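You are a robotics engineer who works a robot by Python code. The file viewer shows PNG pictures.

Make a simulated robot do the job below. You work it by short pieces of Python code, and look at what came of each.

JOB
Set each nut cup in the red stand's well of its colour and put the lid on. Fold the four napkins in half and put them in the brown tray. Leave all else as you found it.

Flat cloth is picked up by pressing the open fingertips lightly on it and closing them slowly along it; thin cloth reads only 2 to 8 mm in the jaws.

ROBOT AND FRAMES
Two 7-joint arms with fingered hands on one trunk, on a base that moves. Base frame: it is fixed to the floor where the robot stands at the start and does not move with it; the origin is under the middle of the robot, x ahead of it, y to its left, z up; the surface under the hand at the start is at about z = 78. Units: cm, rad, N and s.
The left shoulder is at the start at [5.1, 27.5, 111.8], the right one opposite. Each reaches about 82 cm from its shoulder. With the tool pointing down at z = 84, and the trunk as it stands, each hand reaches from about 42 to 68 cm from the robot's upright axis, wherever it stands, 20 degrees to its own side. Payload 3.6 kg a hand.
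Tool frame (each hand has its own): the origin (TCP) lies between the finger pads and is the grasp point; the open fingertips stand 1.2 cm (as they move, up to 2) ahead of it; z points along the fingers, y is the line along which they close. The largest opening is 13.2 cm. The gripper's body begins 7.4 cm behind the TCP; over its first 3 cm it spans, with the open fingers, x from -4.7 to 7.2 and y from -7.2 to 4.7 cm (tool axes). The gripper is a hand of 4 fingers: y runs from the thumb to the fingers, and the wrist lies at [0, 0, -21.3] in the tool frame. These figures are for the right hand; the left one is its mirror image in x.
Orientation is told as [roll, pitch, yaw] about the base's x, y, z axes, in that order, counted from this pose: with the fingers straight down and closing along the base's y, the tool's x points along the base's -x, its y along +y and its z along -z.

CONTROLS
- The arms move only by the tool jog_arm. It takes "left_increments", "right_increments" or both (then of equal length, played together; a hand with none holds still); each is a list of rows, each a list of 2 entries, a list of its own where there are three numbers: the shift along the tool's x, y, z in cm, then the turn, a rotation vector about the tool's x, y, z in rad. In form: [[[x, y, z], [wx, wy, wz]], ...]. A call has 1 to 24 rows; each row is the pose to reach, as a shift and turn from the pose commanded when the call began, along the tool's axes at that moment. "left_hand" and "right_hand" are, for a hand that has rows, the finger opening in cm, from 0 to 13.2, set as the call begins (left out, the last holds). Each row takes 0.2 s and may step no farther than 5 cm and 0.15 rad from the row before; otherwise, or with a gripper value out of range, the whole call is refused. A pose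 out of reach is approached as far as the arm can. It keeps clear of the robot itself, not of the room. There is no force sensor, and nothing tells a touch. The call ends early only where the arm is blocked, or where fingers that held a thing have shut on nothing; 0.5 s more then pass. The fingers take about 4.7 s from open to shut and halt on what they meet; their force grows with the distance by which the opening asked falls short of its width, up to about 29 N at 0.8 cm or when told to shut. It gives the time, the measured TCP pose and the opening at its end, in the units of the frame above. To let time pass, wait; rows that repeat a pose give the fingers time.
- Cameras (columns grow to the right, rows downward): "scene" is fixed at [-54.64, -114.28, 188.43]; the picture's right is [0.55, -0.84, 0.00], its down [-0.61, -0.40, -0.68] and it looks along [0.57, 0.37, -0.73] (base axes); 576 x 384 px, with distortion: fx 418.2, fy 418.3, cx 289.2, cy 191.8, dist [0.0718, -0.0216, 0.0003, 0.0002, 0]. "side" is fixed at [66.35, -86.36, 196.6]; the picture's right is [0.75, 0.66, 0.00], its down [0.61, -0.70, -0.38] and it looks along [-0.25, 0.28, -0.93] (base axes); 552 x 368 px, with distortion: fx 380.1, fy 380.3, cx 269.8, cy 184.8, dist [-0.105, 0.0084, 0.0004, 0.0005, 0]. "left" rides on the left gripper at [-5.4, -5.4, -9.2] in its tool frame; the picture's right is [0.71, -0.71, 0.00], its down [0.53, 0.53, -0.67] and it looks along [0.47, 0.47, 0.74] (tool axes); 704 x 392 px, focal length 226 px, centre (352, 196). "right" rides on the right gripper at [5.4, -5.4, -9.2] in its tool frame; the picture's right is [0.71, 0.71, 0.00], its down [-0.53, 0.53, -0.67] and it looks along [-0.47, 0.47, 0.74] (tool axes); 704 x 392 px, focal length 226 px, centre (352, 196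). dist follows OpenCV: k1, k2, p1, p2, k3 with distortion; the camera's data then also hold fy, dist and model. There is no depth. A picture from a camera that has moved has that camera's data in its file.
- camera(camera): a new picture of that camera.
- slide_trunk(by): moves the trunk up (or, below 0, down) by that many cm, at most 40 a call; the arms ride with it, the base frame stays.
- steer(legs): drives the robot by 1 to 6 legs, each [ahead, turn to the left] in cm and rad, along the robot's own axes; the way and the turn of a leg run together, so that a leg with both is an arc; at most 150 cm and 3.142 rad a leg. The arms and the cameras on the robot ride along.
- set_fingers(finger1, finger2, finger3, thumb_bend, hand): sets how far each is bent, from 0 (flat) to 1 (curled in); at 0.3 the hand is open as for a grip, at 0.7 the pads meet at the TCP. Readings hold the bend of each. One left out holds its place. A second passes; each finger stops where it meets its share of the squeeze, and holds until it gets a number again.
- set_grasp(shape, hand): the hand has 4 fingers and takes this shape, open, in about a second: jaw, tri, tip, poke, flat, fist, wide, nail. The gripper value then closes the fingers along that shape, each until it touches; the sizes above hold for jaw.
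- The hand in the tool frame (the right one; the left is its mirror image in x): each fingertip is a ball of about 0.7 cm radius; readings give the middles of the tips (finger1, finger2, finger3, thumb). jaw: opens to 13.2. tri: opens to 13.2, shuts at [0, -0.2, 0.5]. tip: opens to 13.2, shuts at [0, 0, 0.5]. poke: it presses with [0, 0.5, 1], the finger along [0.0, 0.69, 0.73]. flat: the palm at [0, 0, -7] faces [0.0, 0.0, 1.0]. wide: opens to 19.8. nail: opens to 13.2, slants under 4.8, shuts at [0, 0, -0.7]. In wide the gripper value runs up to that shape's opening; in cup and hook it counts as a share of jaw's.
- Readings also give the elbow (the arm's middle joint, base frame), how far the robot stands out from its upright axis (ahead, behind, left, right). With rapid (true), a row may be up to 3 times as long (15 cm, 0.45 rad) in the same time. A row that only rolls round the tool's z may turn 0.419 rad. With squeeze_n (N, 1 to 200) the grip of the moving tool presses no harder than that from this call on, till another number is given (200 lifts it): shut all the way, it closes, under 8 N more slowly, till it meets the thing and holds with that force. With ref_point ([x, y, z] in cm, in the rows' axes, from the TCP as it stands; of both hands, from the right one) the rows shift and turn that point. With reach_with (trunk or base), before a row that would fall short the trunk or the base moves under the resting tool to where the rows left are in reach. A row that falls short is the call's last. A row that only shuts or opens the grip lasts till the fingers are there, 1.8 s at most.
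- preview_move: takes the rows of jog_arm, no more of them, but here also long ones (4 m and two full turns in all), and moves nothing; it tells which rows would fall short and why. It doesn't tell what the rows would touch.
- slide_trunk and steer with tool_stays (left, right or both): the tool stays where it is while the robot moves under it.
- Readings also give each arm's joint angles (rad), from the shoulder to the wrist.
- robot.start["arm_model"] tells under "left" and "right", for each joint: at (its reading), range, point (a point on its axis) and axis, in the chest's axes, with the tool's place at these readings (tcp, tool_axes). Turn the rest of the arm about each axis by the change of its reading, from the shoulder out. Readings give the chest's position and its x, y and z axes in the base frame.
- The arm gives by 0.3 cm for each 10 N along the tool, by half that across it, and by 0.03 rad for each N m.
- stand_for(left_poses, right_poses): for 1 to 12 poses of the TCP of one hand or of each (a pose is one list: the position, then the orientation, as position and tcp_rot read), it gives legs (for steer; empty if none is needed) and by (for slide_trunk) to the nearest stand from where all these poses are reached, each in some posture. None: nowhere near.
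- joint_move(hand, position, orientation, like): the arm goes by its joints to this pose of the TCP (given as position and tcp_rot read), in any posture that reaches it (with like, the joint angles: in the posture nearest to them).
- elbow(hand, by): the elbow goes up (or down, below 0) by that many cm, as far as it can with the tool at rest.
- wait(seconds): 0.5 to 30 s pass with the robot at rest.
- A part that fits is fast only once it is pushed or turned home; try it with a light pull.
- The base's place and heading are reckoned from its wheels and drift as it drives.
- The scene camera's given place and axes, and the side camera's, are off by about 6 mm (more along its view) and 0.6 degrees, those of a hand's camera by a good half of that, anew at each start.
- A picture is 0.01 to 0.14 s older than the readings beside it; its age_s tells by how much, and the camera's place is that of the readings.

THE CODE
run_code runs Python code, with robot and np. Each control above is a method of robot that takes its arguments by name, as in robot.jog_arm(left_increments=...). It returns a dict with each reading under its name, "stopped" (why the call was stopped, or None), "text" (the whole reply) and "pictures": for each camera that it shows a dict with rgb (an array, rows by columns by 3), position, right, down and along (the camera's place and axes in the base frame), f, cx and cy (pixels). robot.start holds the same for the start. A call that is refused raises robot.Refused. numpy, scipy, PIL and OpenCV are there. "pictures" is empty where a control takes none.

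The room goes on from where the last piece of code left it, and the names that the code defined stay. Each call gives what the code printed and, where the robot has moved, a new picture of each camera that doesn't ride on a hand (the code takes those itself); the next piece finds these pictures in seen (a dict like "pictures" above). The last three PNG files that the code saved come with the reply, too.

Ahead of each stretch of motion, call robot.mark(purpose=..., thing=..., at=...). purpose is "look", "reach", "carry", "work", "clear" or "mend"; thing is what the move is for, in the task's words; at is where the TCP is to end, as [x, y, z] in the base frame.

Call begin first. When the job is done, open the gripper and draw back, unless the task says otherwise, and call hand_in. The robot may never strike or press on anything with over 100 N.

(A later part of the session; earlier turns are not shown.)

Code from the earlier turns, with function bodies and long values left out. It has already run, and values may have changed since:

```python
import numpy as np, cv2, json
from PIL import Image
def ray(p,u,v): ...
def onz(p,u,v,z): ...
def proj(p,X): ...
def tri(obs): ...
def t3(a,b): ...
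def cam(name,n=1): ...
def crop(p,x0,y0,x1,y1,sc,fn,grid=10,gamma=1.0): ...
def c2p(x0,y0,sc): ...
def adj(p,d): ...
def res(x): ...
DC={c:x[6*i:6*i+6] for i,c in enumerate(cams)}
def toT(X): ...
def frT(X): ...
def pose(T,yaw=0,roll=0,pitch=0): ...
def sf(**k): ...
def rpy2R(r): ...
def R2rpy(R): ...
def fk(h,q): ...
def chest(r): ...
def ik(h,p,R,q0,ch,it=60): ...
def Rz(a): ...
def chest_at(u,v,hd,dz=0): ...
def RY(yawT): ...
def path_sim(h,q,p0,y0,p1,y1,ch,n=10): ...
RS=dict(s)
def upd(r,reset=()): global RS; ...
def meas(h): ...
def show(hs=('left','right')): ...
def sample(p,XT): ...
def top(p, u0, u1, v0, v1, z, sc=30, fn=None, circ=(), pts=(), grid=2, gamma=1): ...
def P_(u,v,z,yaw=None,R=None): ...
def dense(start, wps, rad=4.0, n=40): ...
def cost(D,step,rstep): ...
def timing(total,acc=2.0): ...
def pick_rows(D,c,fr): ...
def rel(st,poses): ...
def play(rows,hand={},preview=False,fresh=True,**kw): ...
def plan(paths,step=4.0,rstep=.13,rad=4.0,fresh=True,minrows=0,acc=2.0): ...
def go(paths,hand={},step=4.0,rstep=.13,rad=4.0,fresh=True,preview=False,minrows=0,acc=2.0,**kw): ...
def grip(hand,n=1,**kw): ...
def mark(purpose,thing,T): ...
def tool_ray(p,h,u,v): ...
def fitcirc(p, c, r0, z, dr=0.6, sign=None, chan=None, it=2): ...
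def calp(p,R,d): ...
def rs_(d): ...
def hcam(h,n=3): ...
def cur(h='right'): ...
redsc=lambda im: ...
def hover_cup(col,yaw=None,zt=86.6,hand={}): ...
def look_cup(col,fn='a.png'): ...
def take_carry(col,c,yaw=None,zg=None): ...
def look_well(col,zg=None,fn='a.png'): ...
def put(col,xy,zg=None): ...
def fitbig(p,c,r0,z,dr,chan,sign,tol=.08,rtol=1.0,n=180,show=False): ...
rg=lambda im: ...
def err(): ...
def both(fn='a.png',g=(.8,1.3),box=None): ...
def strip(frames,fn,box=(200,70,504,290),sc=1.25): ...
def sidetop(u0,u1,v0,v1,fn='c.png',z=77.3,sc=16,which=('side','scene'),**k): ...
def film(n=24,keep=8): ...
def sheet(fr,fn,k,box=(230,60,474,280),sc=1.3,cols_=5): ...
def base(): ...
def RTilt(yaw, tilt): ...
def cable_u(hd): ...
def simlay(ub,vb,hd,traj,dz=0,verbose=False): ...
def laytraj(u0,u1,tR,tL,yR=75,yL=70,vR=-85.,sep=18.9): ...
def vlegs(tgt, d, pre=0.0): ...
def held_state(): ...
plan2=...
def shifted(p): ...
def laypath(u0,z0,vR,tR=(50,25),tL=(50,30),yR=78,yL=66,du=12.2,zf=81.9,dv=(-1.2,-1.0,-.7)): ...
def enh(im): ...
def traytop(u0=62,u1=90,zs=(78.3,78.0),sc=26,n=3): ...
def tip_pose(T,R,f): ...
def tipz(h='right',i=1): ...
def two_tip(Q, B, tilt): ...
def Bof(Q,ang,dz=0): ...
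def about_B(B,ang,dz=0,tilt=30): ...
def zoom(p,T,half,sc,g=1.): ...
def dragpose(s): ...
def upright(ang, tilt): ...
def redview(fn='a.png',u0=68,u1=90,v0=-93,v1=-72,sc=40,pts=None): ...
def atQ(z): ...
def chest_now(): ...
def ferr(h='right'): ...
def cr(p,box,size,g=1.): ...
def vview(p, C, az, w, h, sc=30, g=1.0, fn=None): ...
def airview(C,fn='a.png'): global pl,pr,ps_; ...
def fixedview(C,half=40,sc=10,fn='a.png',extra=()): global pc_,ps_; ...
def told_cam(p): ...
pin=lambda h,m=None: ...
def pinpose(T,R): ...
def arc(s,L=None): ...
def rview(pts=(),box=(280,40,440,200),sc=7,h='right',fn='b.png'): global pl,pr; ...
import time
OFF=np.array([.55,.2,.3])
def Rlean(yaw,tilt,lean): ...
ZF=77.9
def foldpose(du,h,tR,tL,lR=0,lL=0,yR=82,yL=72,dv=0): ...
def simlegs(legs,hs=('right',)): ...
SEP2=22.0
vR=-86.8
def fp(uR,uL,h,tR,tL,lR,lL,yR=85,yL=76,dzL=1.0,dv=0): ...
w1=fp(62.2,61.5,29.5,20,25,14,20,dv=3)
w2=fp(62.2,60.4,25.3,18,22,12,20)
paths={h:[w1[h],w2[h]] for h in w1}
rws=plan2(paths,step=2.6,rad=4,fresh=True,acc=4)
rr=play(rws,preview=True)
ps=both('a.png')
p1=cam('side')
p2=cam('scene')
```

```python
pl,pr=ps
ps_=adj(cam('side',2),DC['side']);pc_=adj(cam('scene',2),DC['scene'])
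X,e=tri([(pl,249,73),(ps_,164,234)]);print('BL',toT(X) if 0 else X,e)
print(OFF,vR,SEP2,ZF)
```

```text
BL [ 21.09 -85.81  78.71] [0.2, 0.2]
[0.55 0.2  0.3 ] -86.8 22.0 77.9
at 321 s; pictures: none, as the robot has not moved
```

```python
X,e=tri([(pl,249,73),(ps_,164,234)]);print('BL',toT(X),e)
X,e=tri([(pr,436,98),(pc_,383,308)]);print('BR',toT(X),e)
X,e=tri([(pr,436,98),(pl,410,134)]);print('BR?',toT(X),e)
UE=61.3
wa=fp(63.2,61.4,23.3,20,24,11,19)
wb=fp(66.6,65.6,19.8,26,31,8,16)
wc=fp(UE+13.5,UE+13.5,11,38,45,4,12)
rows=plan2({h:[w[h] for w in (wa,wb,wc)] for h in('left','right')},step=1.6,rad=3,fresh=False,acc=2)
print(len(rows['left']));play(rows,preview=True,fresh=False)
b=base();print(simlay(b[0],b[1],b[2],{h:[w[h] for w in (wa,wb,wc)] for h in('left','right')},verbose=True))
```

```text
BL [ 61.14 -63.79  78.71] [0.2, 0.2]
BR [ 59.72 -88.17  80.89] [0.39, 0.39]
BR? [ 61.13 -89.33  85.07] [0.71, 0.71]
15
every row is in reach
right [ 63.02 -86.88 101.66] 0.0 [ 1.56  0.97 -1.17  0.99 -1.37  1.39  0.07] [ 27.2  -87.9  115.98]
right [ 66.38 -86.85  98.15] 0.0 [ 1.51  0.92 -1.19  0.99 -1.45  1.21  0.09] [ 28.18 -87.38 114.01]
right [ 74.49 -86.81  89.29] 0.0 [ 1.41  0.64 -1.2   0.64 -1.56  0.84 -0.04] [ 32.91 -82.15 108.14]
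left [ 61.25 -64.6  102.63] 0.0 [ 1.76  0.26 -1.12  1.15 -1.85  1.33  1.29] [ 52.83 -27.52 115.69]
left [ 65.39 -64.61  99.11] 0.0 [ 1.72  0.24 -1.2   1.1  -1.97  1.24  1.28] [ 52.87 -27.78 114.05]
left [ 74.49 -64.62  90.25] 0.0 [ 1.59  0.12 -1.38  0.8  -2.25  0.94  1.27] [ 51.56 -29.73 108.56]
{'right': (np.float64(0.0), array([0.99, 0.99, 0.64]), np.float64(-87.9)), 'left': (np.float64(0.0), array([1.15, 1.1 , 0.8 ]), np.float64(-29.7))}
at 321 s; pictures: scene, side
```

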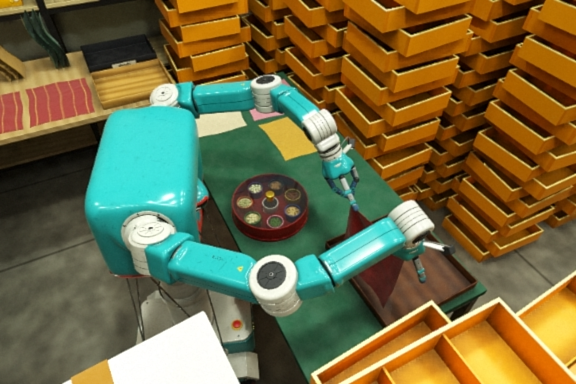

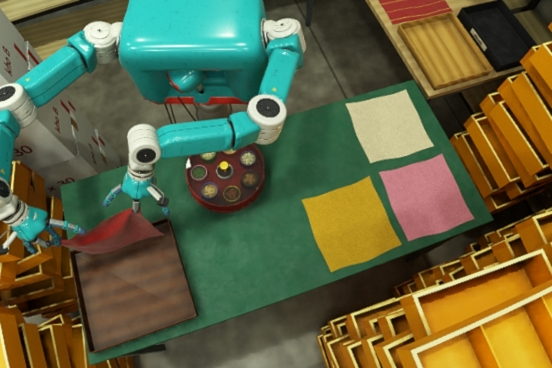

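```python
mark('work','red napkin: lay it in the brown tray and fold it in half',[UE+13.5,-86.8,89])
r=play(rows,fresh=False);print(r['stopped']);show()
ps=traytop(54,82,zs=(78.1,78.1),sc=24)
both('b.png')
```

```text
None
t 324.8 base [ 12.25 -35.98] -19.5 chest [-6.31, -38.31, 109.18] [0.6475, -0.7602, -0.0535]
left [ 74.38 -64.56  90.19] [-45.38   8.48  67.27] w 0.0 elbow [ 52.48 -29.17 108.68] q [1.602, 0.14, -1.379, 0.86, -2.257, 0.967, 1.299]
right [ 74.48 -86.83  89.27] [-37.99  -3.09  87.56] w 0.0 elbow [ 32.59 -83.13 108.1 ] q [1.405, 0.686, -1.204, 0.719, -1.574, 0.846, -0.002]
at 327 s; pictures: scene, side, a.png, b.png
```

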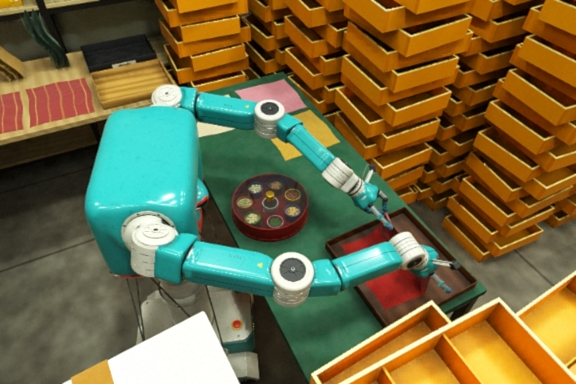

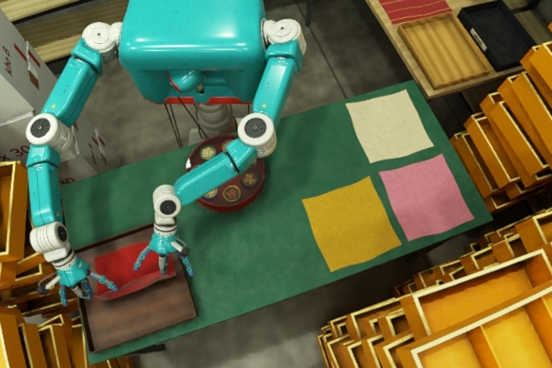

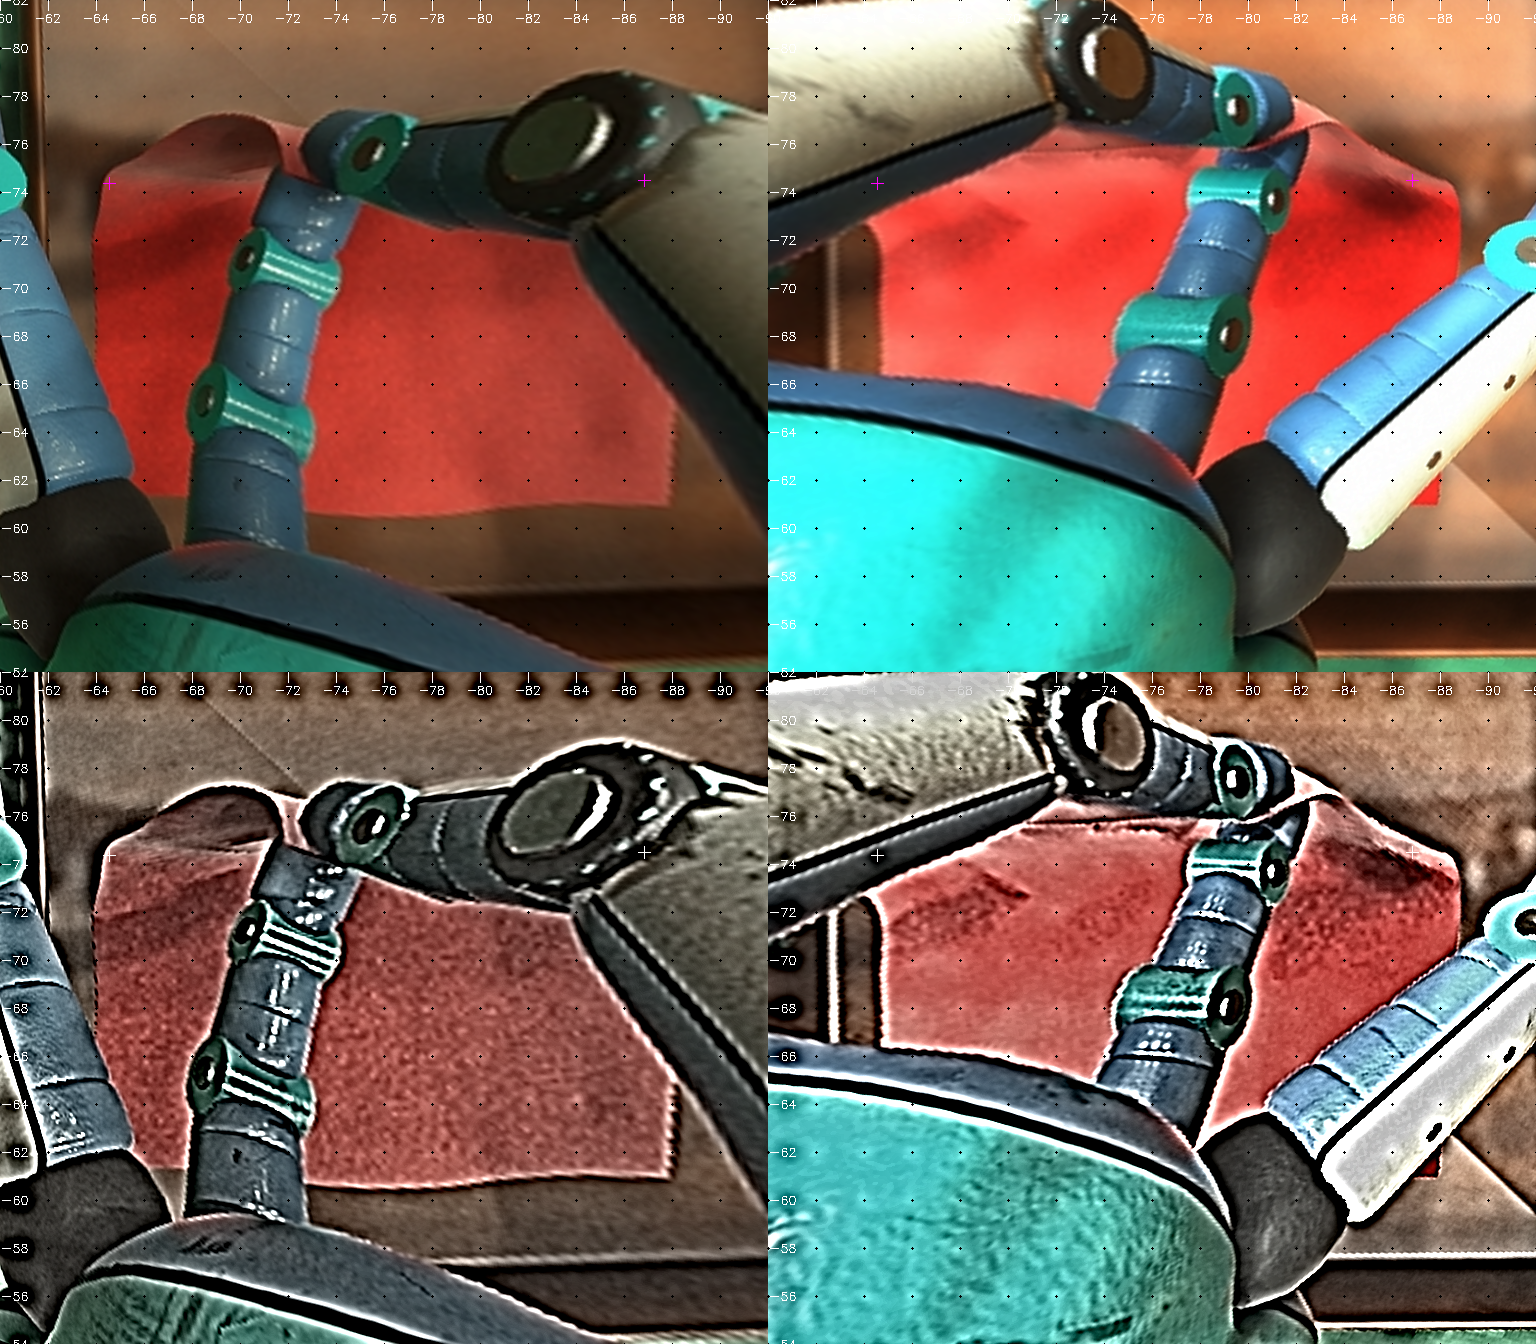

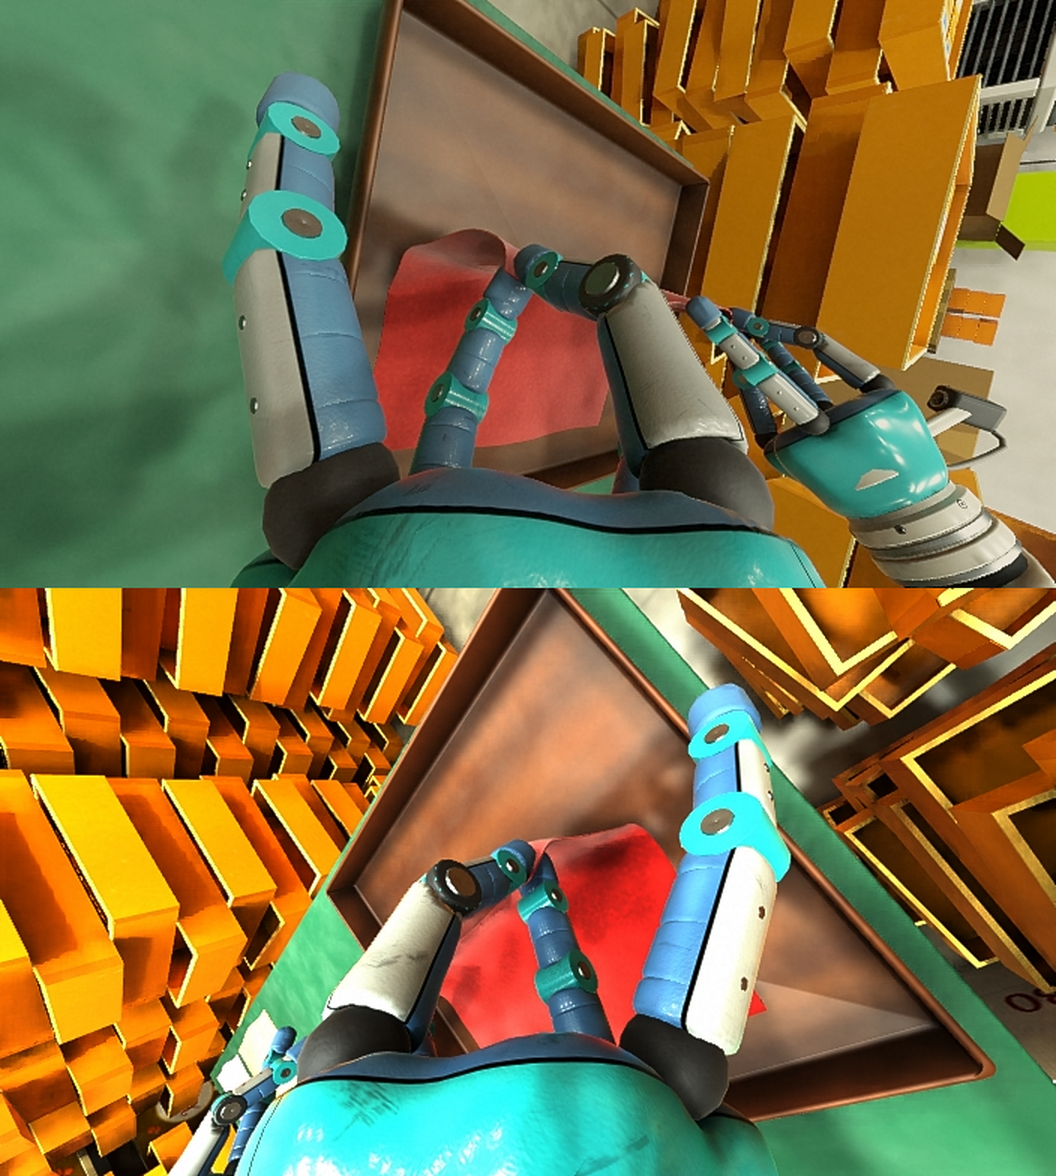

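```python
wd=fp(67.6,67.2,7.6,25,30,2,12,yR=85,yL=79,dzL=.8)
we=fp(63.2,62.7,3.0,15,18,0,11,yR=85,yL=82,dzL=.4,dv=-.1)
for h in('left','right'):
    p,R=we[h];print(h,[toT(p+R@np.array(f)).round(1).tolist() for f in RS[h+'_fingertips']])
b=base();print(simlay(b[0],b[1],b[2],{h:[w[h] for w in (wd,we)] for h in('left','right')},verbose=True))
print(RS['right_bend'],RS['left_bend'],RS['right_fingertips'])
rows=plan2({h:[w[h] for w in (wd,we)] for h in('left','right')},step=1.4,rad=3,fresh=False,acc=2)
r=play(rows,preview=True,fresh=False)
if 'every row' in r['text']:
    r=upd(robot.set_fingers(hand='right',finger1=.47,finger2=.72,thumb_bend=.72));print(r['stopped'],RS['right_bend'],RS['right_fingertips'],RS['right_width'])
both('b.png')
```

```text
left [[64.1, -57.6, 80.0], [62.4, -64.8, 81.2], [61.2, -72.1, 82.7], [63.1, -64.9, 81.4]]
right [[62.5, -94.3, 81.0], [62.9, -86.9, 80.4], [63.9, -79.3, 81.0], [63.4, -86.9, 80.8]]
right [ 67.39 -86.8   85.95] 0.0 [ 1.37  0.8  -1.29  0.95 -1.61  1.02  0.17] [ 29.64 -86.07 108.65]
right [ 63.07 -86.89  81.38] 0.0 [ 1.34  0.81 -1.35  0.99 -1.6   1.12  0.21] [ 29.19 -86.37 107.53]
left [ 66.98 -64.65  86.72] 0.0 [ 1.57  0.09 -1.32  0.89 -2.1   1.13  1.32] [ 51.05 -30.28 107.73]
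left [ 62.56 -64.78  81.77] 0.0 [ 1.52 -0.02 -1.28  0.76 -1.98  1.18  1.29] [ 49.   -32.22 105.4 ]
{'right': (np.float64(0.0), array([0.95, 0.99]), np.float64(-86.4)), 'left': (np.float64(0.0), array([0.89, 0.76]), np.float64(-32.2))}
[0.28, 0.66, 0.27, 0.7] [0.27, 0.71, 0.27, 0.7] [[7.48, 0.07, 0.41], [-0.01, 0.47, 0.92], [-7.59, -0.03, 0.38], [-0.01, -0.21, 0.62]]
every row is in reach
None [0.39, 0.6, 0.27, 0.72] [[5.8, 0.03, 0.75], [-0.04, 1.61, 1.2], [-7.59, -0.03, 0.38], [-0.03, -0.44, 0.41]] 4.32
at 332 s; pictures: scene, side, b.png
```

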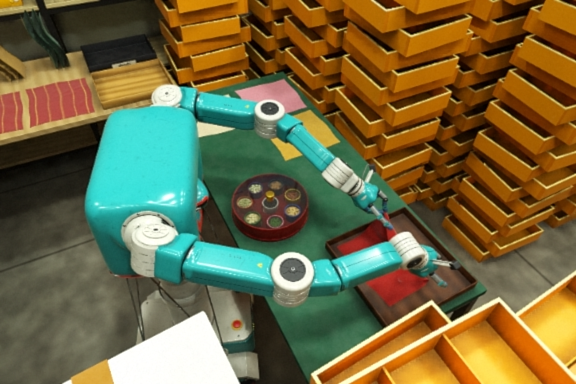

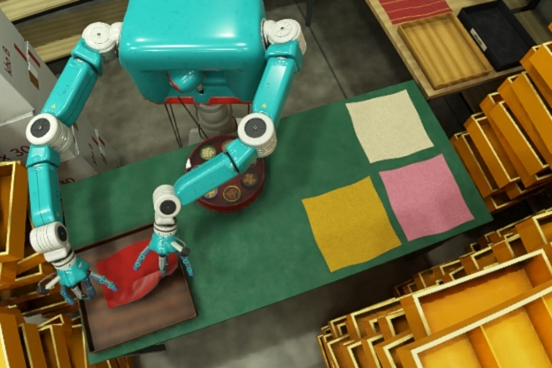

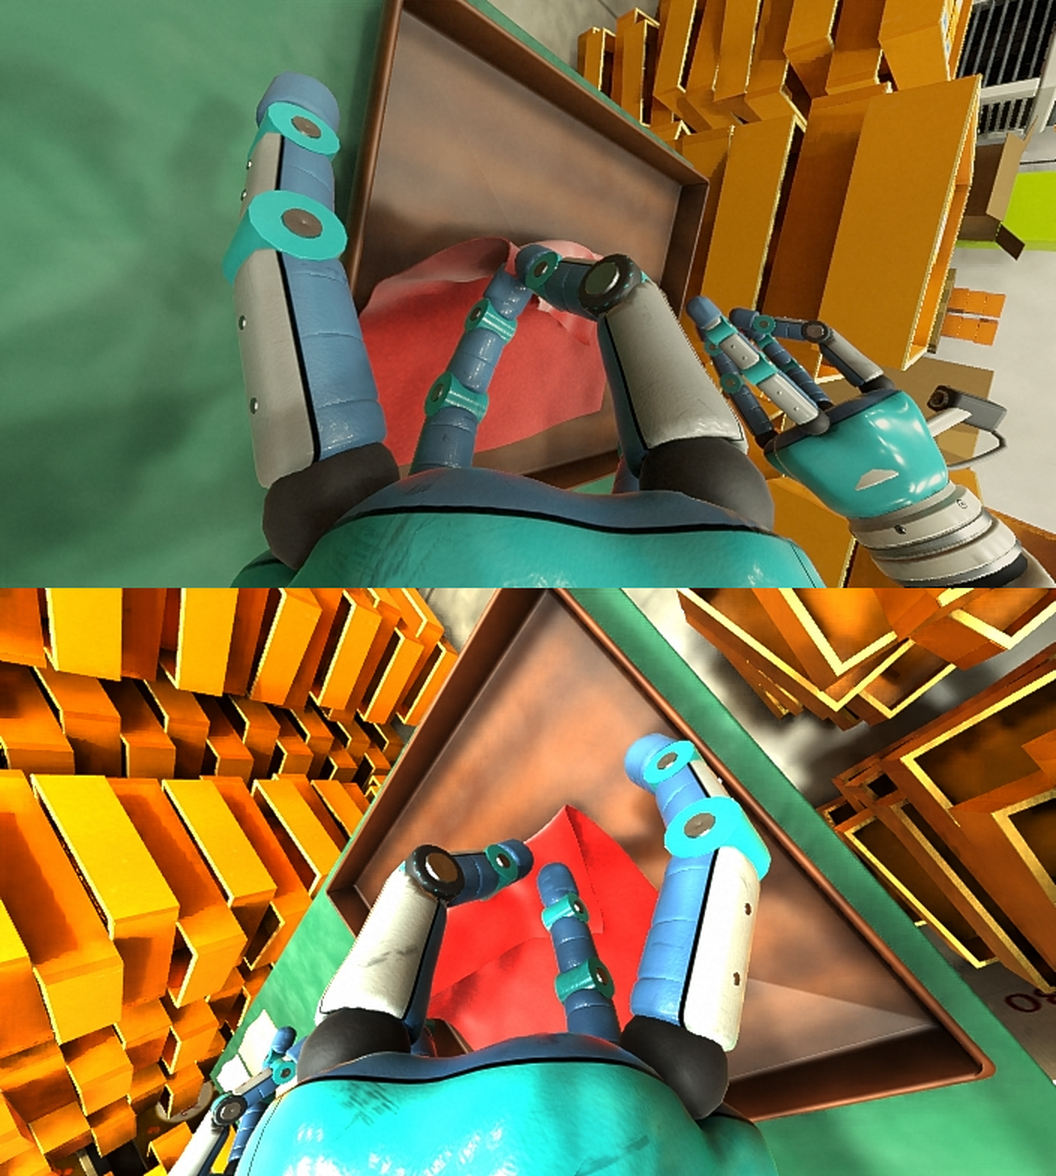

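```python
r=upd(robot.camera(camera='side')) if 0 else None
print(RS['text'])
ps=traytop(56,84,zs=(78.3,78.3),sc=24)
pl,pr=ps
Image.fromarray(np.hstack([cr(pl,(220,120,480,330),(1040,840),.8),cr(pr,(260,110,470,320),(840,840),1.5)])).save('b.png')
fixedview([72,-78,79],half=45,sc=9,fn='c.png')
```

```text
clock: 331.4
left_position: [32.17, -93.08, 90.21]
left_tcp_rot: [-0.792, 0.148, 0.653]
left_width: 0.0
left_shape: tip
left_bend: [0.27, 0.71, 0.27, 0.7]
left_fingertips: [[-7.59, 0.01, 0.39], [-0.06, 0.37, 0.5], [7.52, 0.03, 0.43], [-0.03, -0.38, 0.5]]
left_joint angles: [1.602, 0.14, -1.379, 0.86, -2.257, 0.969, 1.299]
left_elbow: [30.89, -51.49, 108.68]
right_position: [21.15, -112.44, 89.27]
right_tcp_rot: [-0.663, -0.054, 1.005]
right_width: 4.32
right_shape: fingers
right_bend: [0.39, 0.6, 0.27, 0.72]
right_fingertips: [[5.8, 0.03, 0.75], [-0.04, 1.61, 1.2], [-7.59, -0.03, 0.38], [-0.03, -0.44, 0.41]]
right_joint angles: [1.405, 0.684, -1.204, 0.719, -1.574, 0.846, 0.0]
right_elbow: [-13.3, -88.3, 108.1]
trunk travel left (down, up): [-36.9, 30.7]
robot x, y, heading: [-7.37, -37.29, -0.863]
stands out: [79.0, 25.0, 35.0, 44.0]
chest position: [-6.32, -38.32, 109.18]
chest axes: [[0.6475, -0.7602, -0.0534], [0.7613, 0.6484, 0.0], [0.0346, -0.0407, 0.9986]]
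origin 82 235
origin 351 222
at 332 s; pictures: a.png, b.png, c.png
```

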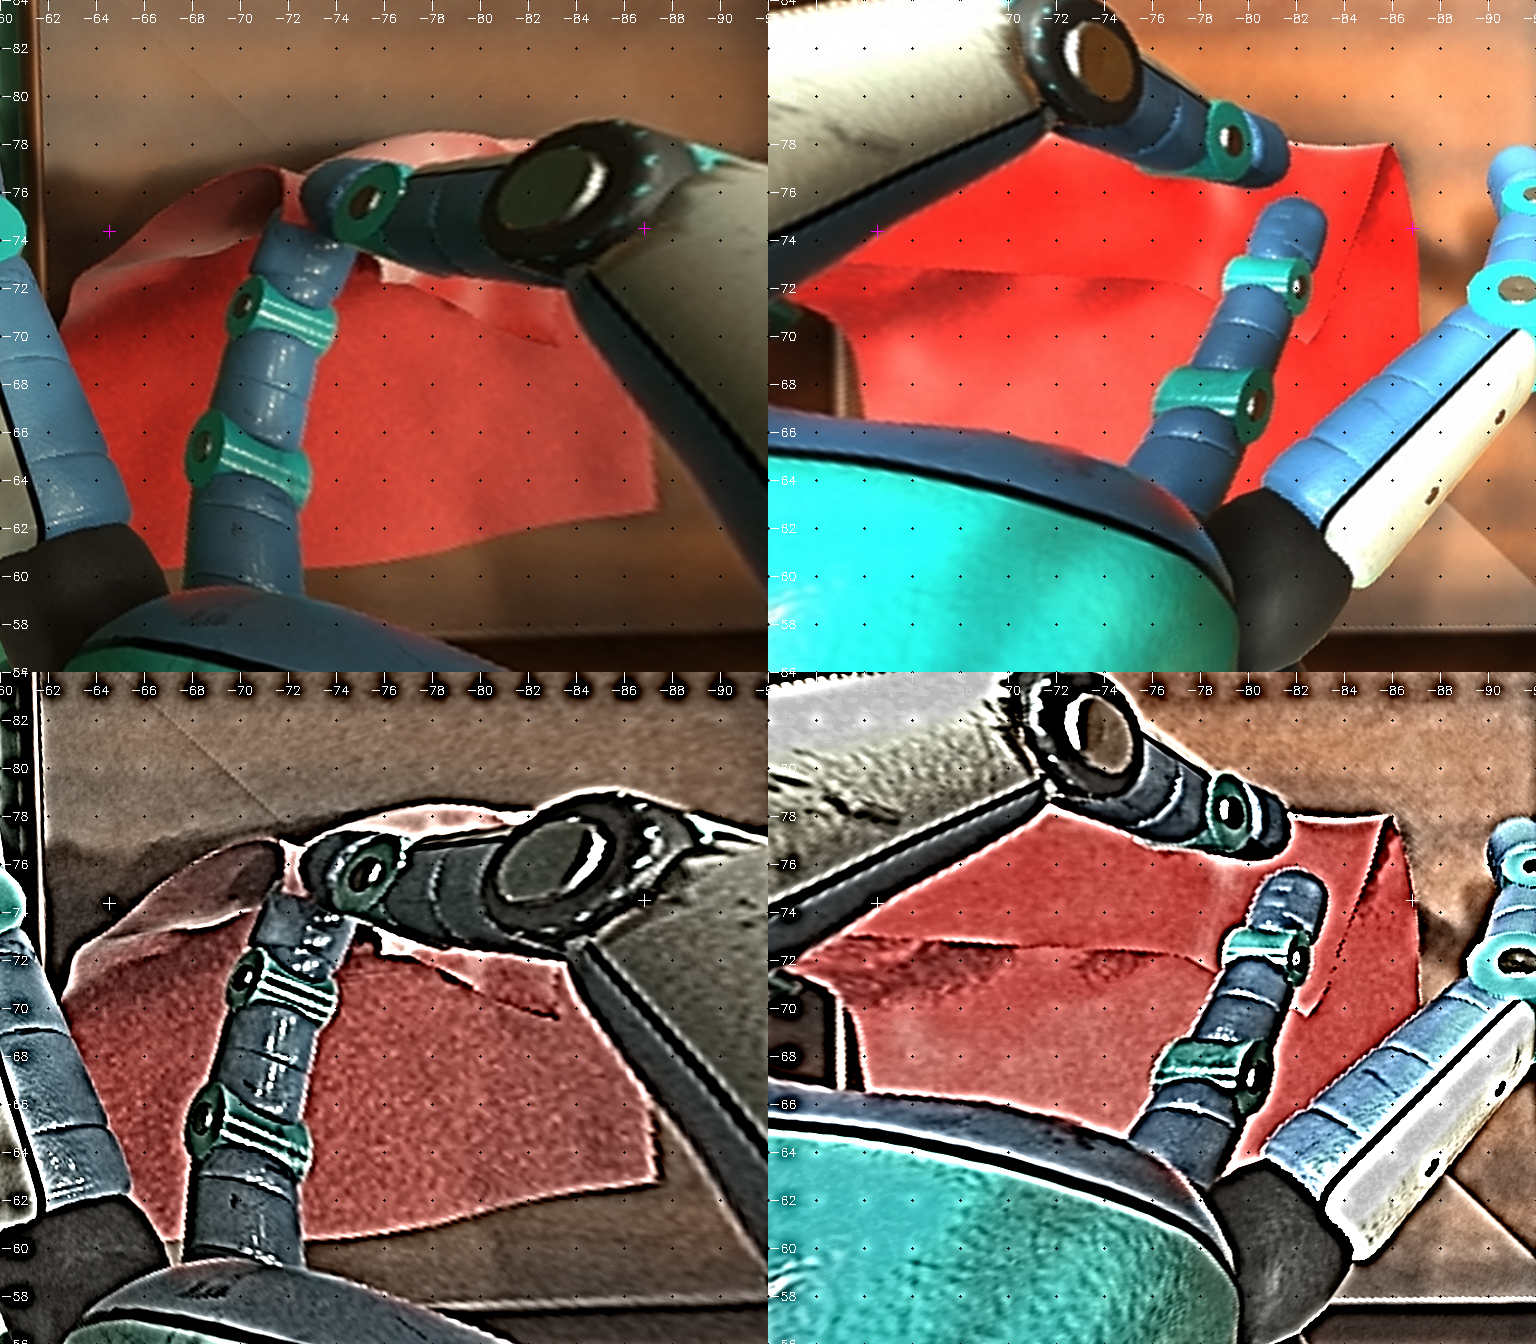

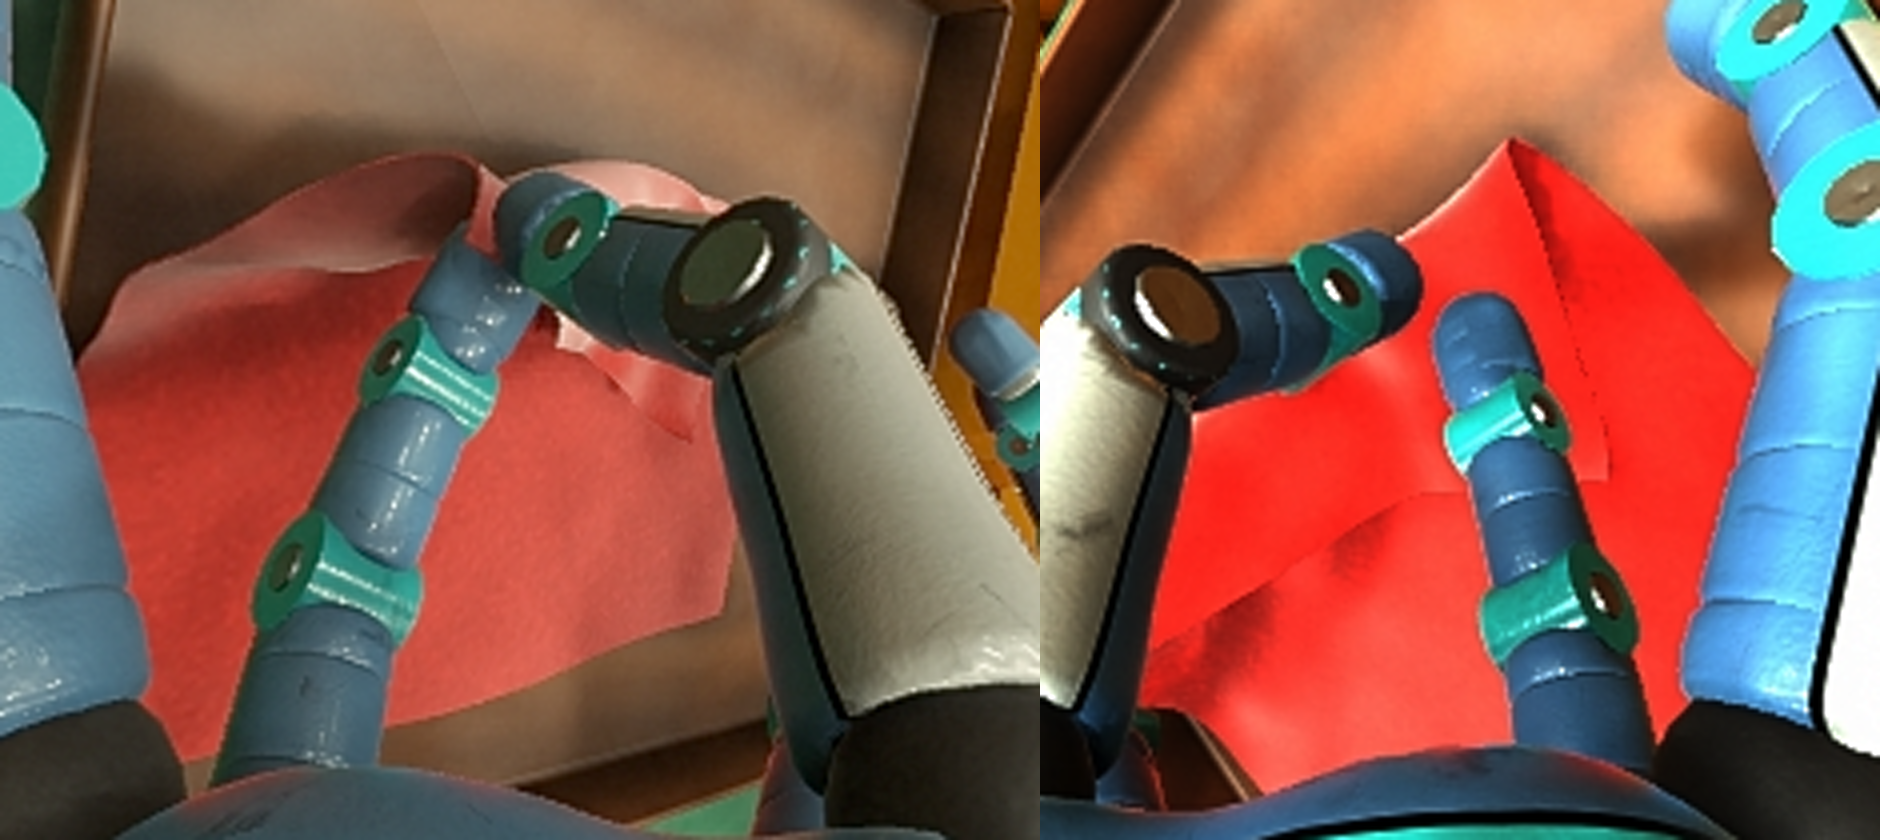

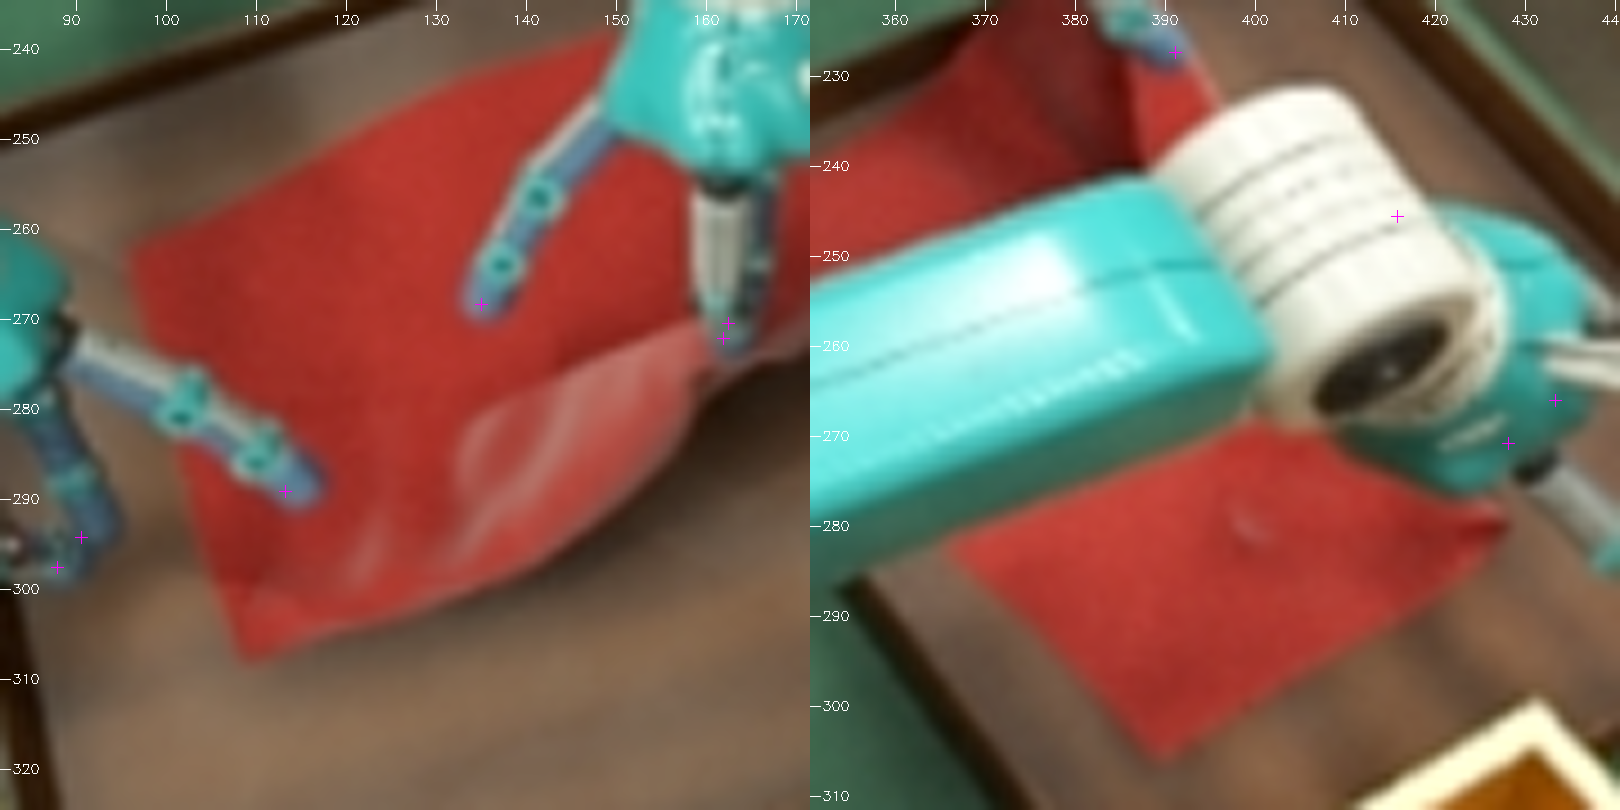

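```python
mark('mend','red napkin: take the dropped corner again',[66,-82,86.5])
wl=pinpose([73.3,-64.7,93.9],Rlean(76,40,12))
wr=pinpose([66.5,-82.5,86.0],Rlean(88,40,-8))
for h,w in(('left',wl),('right',wr)):
    p,R=w;print(h,[toT(p+R@np.array(f)).round(1).tolist() for f in RS[h+'_fingertips']])
rows=plan2({'left':[wl],'right':[wr]},step=1.8,rad=3,fresh=False,acc=2)
r=play(rows,preview=True,fresh=False)
if 'every row' in r['text']:
    r=play(rows,hand={'right':4.5},fresh=False);print(r['stopped'],RS['right_shape'],RS['right_width'],RS['right_fingertips'],RS['left_width'])
    ps=traytop(56,84,zs=(78.3,78.3),sc=24)
    pl,pr=ps
    Image.fromarray(np.hstack([cr(pl,(220,100,480,310),(1040,840),.8),cr(pr,(220,20,480,230),(1040,840),1.5)])).save('b.png')
    fixedview([72,-78,79],half=45,sc=9,fn='c.png')
```

```text
left [[76.0, -57.7, 92.8], [73.0, -64.6, 93.7], [70.5, -71.6, 95.1], [73.6, -64.7, 94.1]]
right [[67.0, -88.2, 85.2], [65.7, -82.3, 84.4], [66.0, -75.0, 86.9], [66.8, -82.5, 86.4]]
every row is in reach
None tip 4.59 [[9.59, 0.0, -0.91], [-0.01, 2.92, 0.44], [-9.65, 0.03, -0.94], [0.01, -2.91, 0.56]] 0.0
origin 82 235
origin 351 222
at 334 s; pictures: scene, side, a.png, c.png
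```

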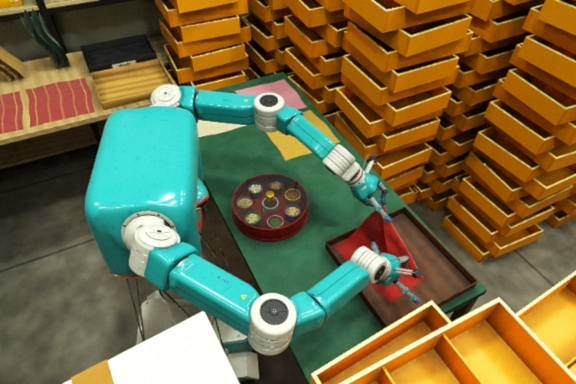

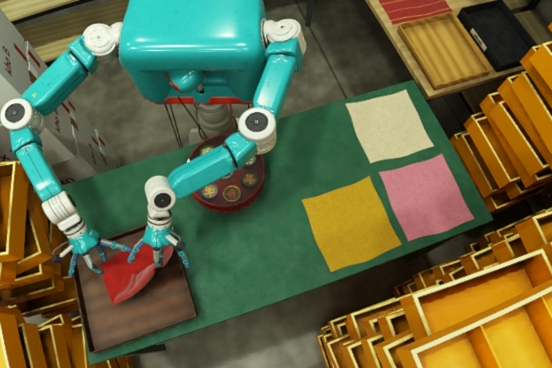

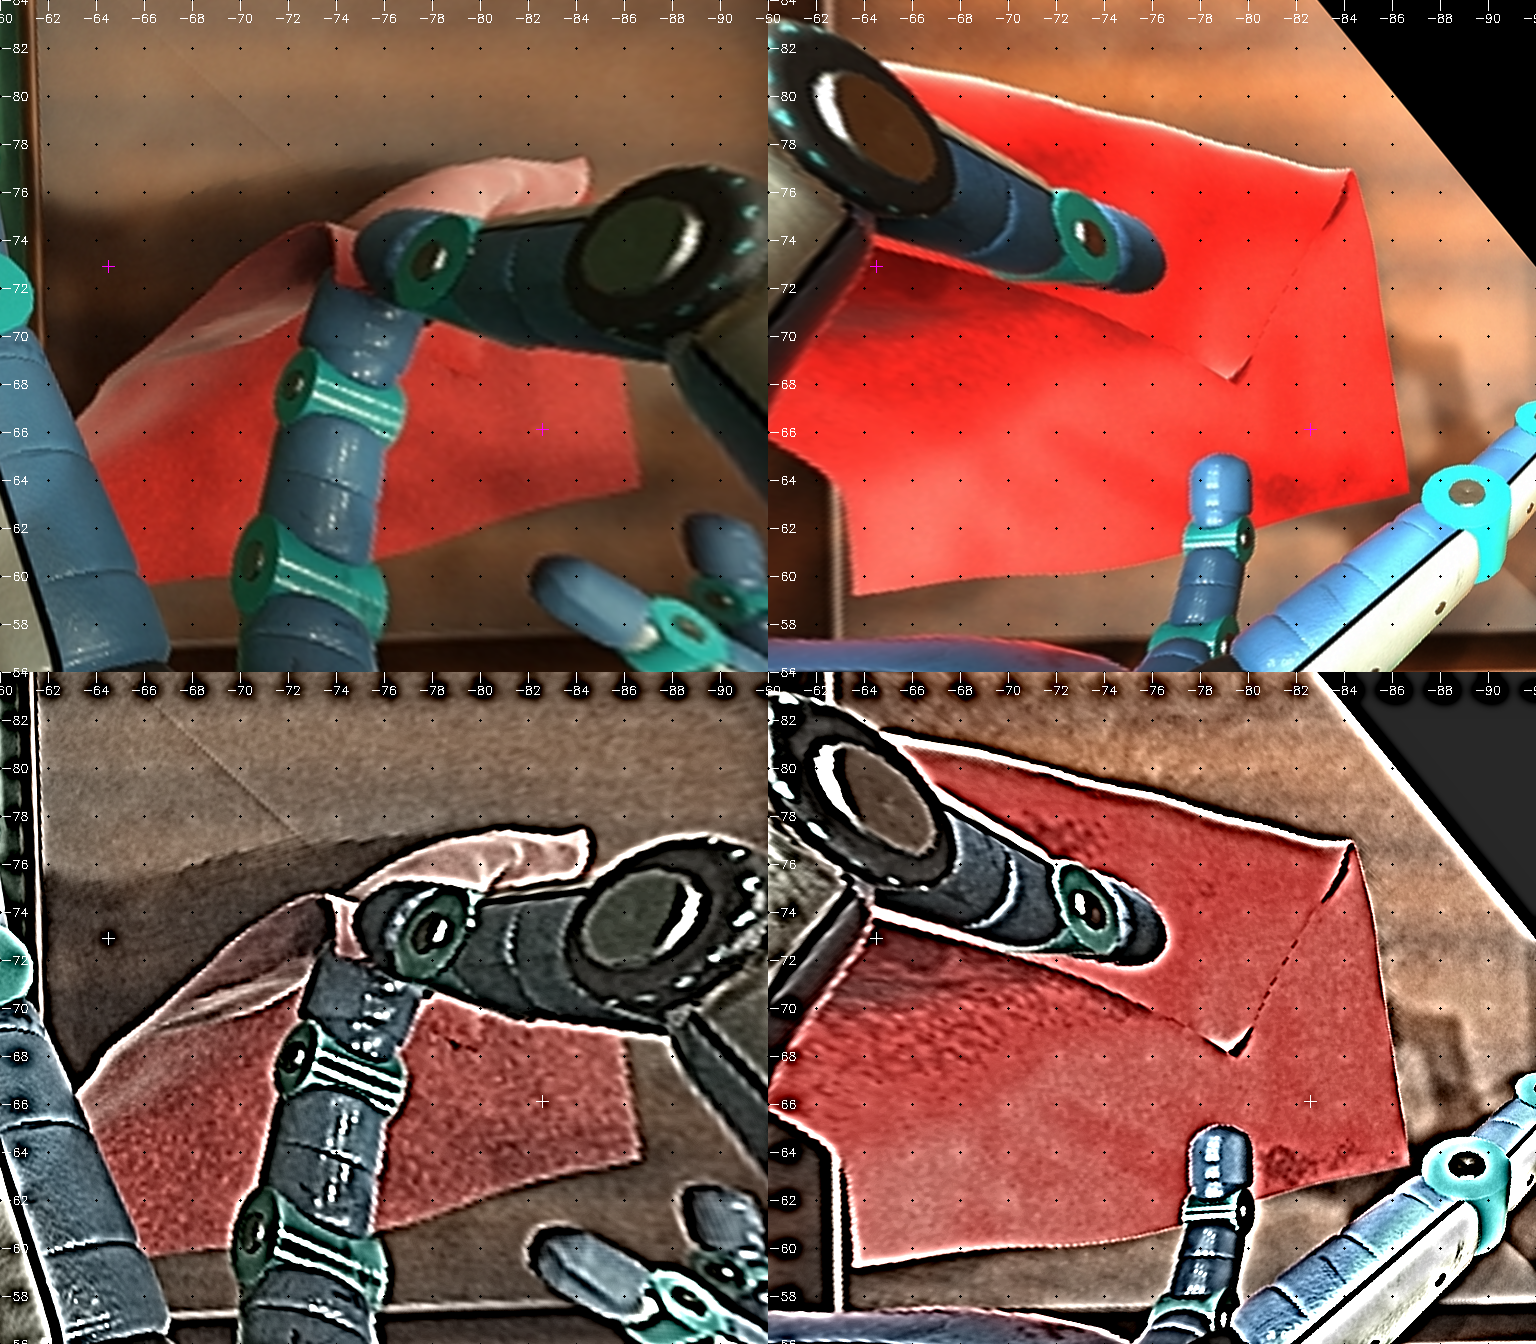

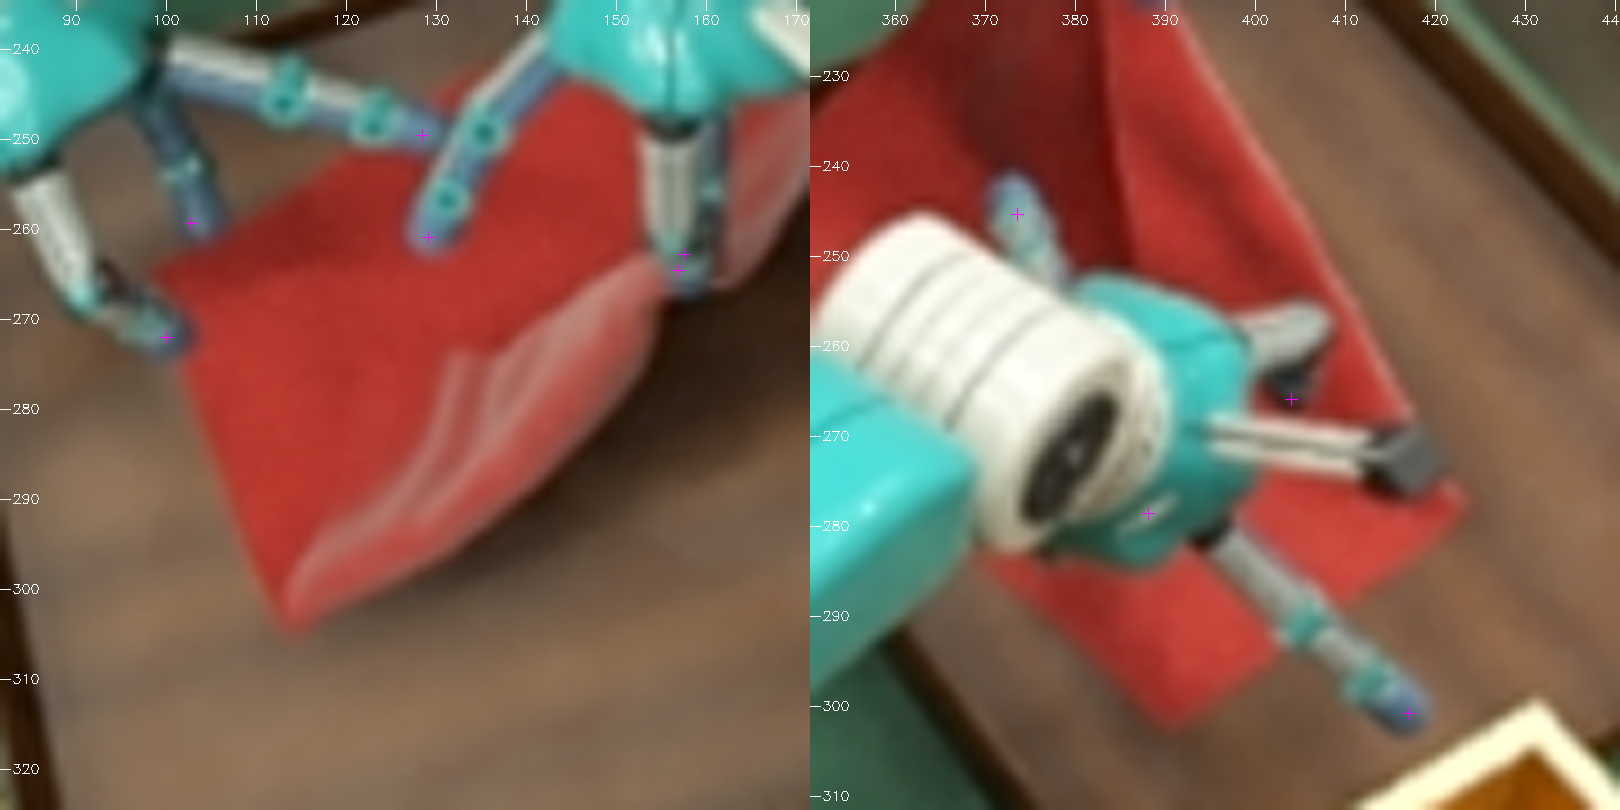

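```python
C0=np.array([68.2,-79.5,78.6]);PL=pin('left');print(PL,np.linalg.norm(PL-C0),toT(np.array(pr['position'])),toT(np.array(pl['position'])))
ch=[C0+(PL-C0)*t/np.linalg.norm(PL-C0) for t in np.arange(0,22,2)]
def ov(p,box,sc,pts,g=1,off=np.zeros(3),e=False):
    im=cr(p,box,((box[2]-box[0])*sc,(box[3]-box[1])*sc),g).copy()
    if e: im=enh(im)
    for T in pts:
        a,b=proj(p,frT(np.array(T)+off))[0];cv2.drawMarker(im,(int((a-box[0]+.5)*sc),int((b-box[1]+.5)*sc)),(0,255,255),0,8)
    return im
a=ov(pr,(230,90,430,290),4,ch,1.8);b=ov(pc_,(360,205,410,305),8,ch,.7,OFF);c=ov(ps_,(110,230,170,310),10,ch,1,OFF)
Image.fromarray(np.hstack([a,b,c])).save('a.png')
g=pr['rgb'][90:290,230:430,1].astype(float);g=np.clip((g-10)*3.5,0,255).astype(np.uint8)
Image.fromarray(cv2.resize(g,None,fx=5,fy=5,interpolation=cv2.INTER_CUBIC)).save('b.png')
```

```text
[ 73.2  -64.66  93.9 ] 21.890606299271955 [ 64.75 -89.41  96.39] [ 73.86 -57.68 103.71]
at 334 s; pictures: a.png, b.png
```

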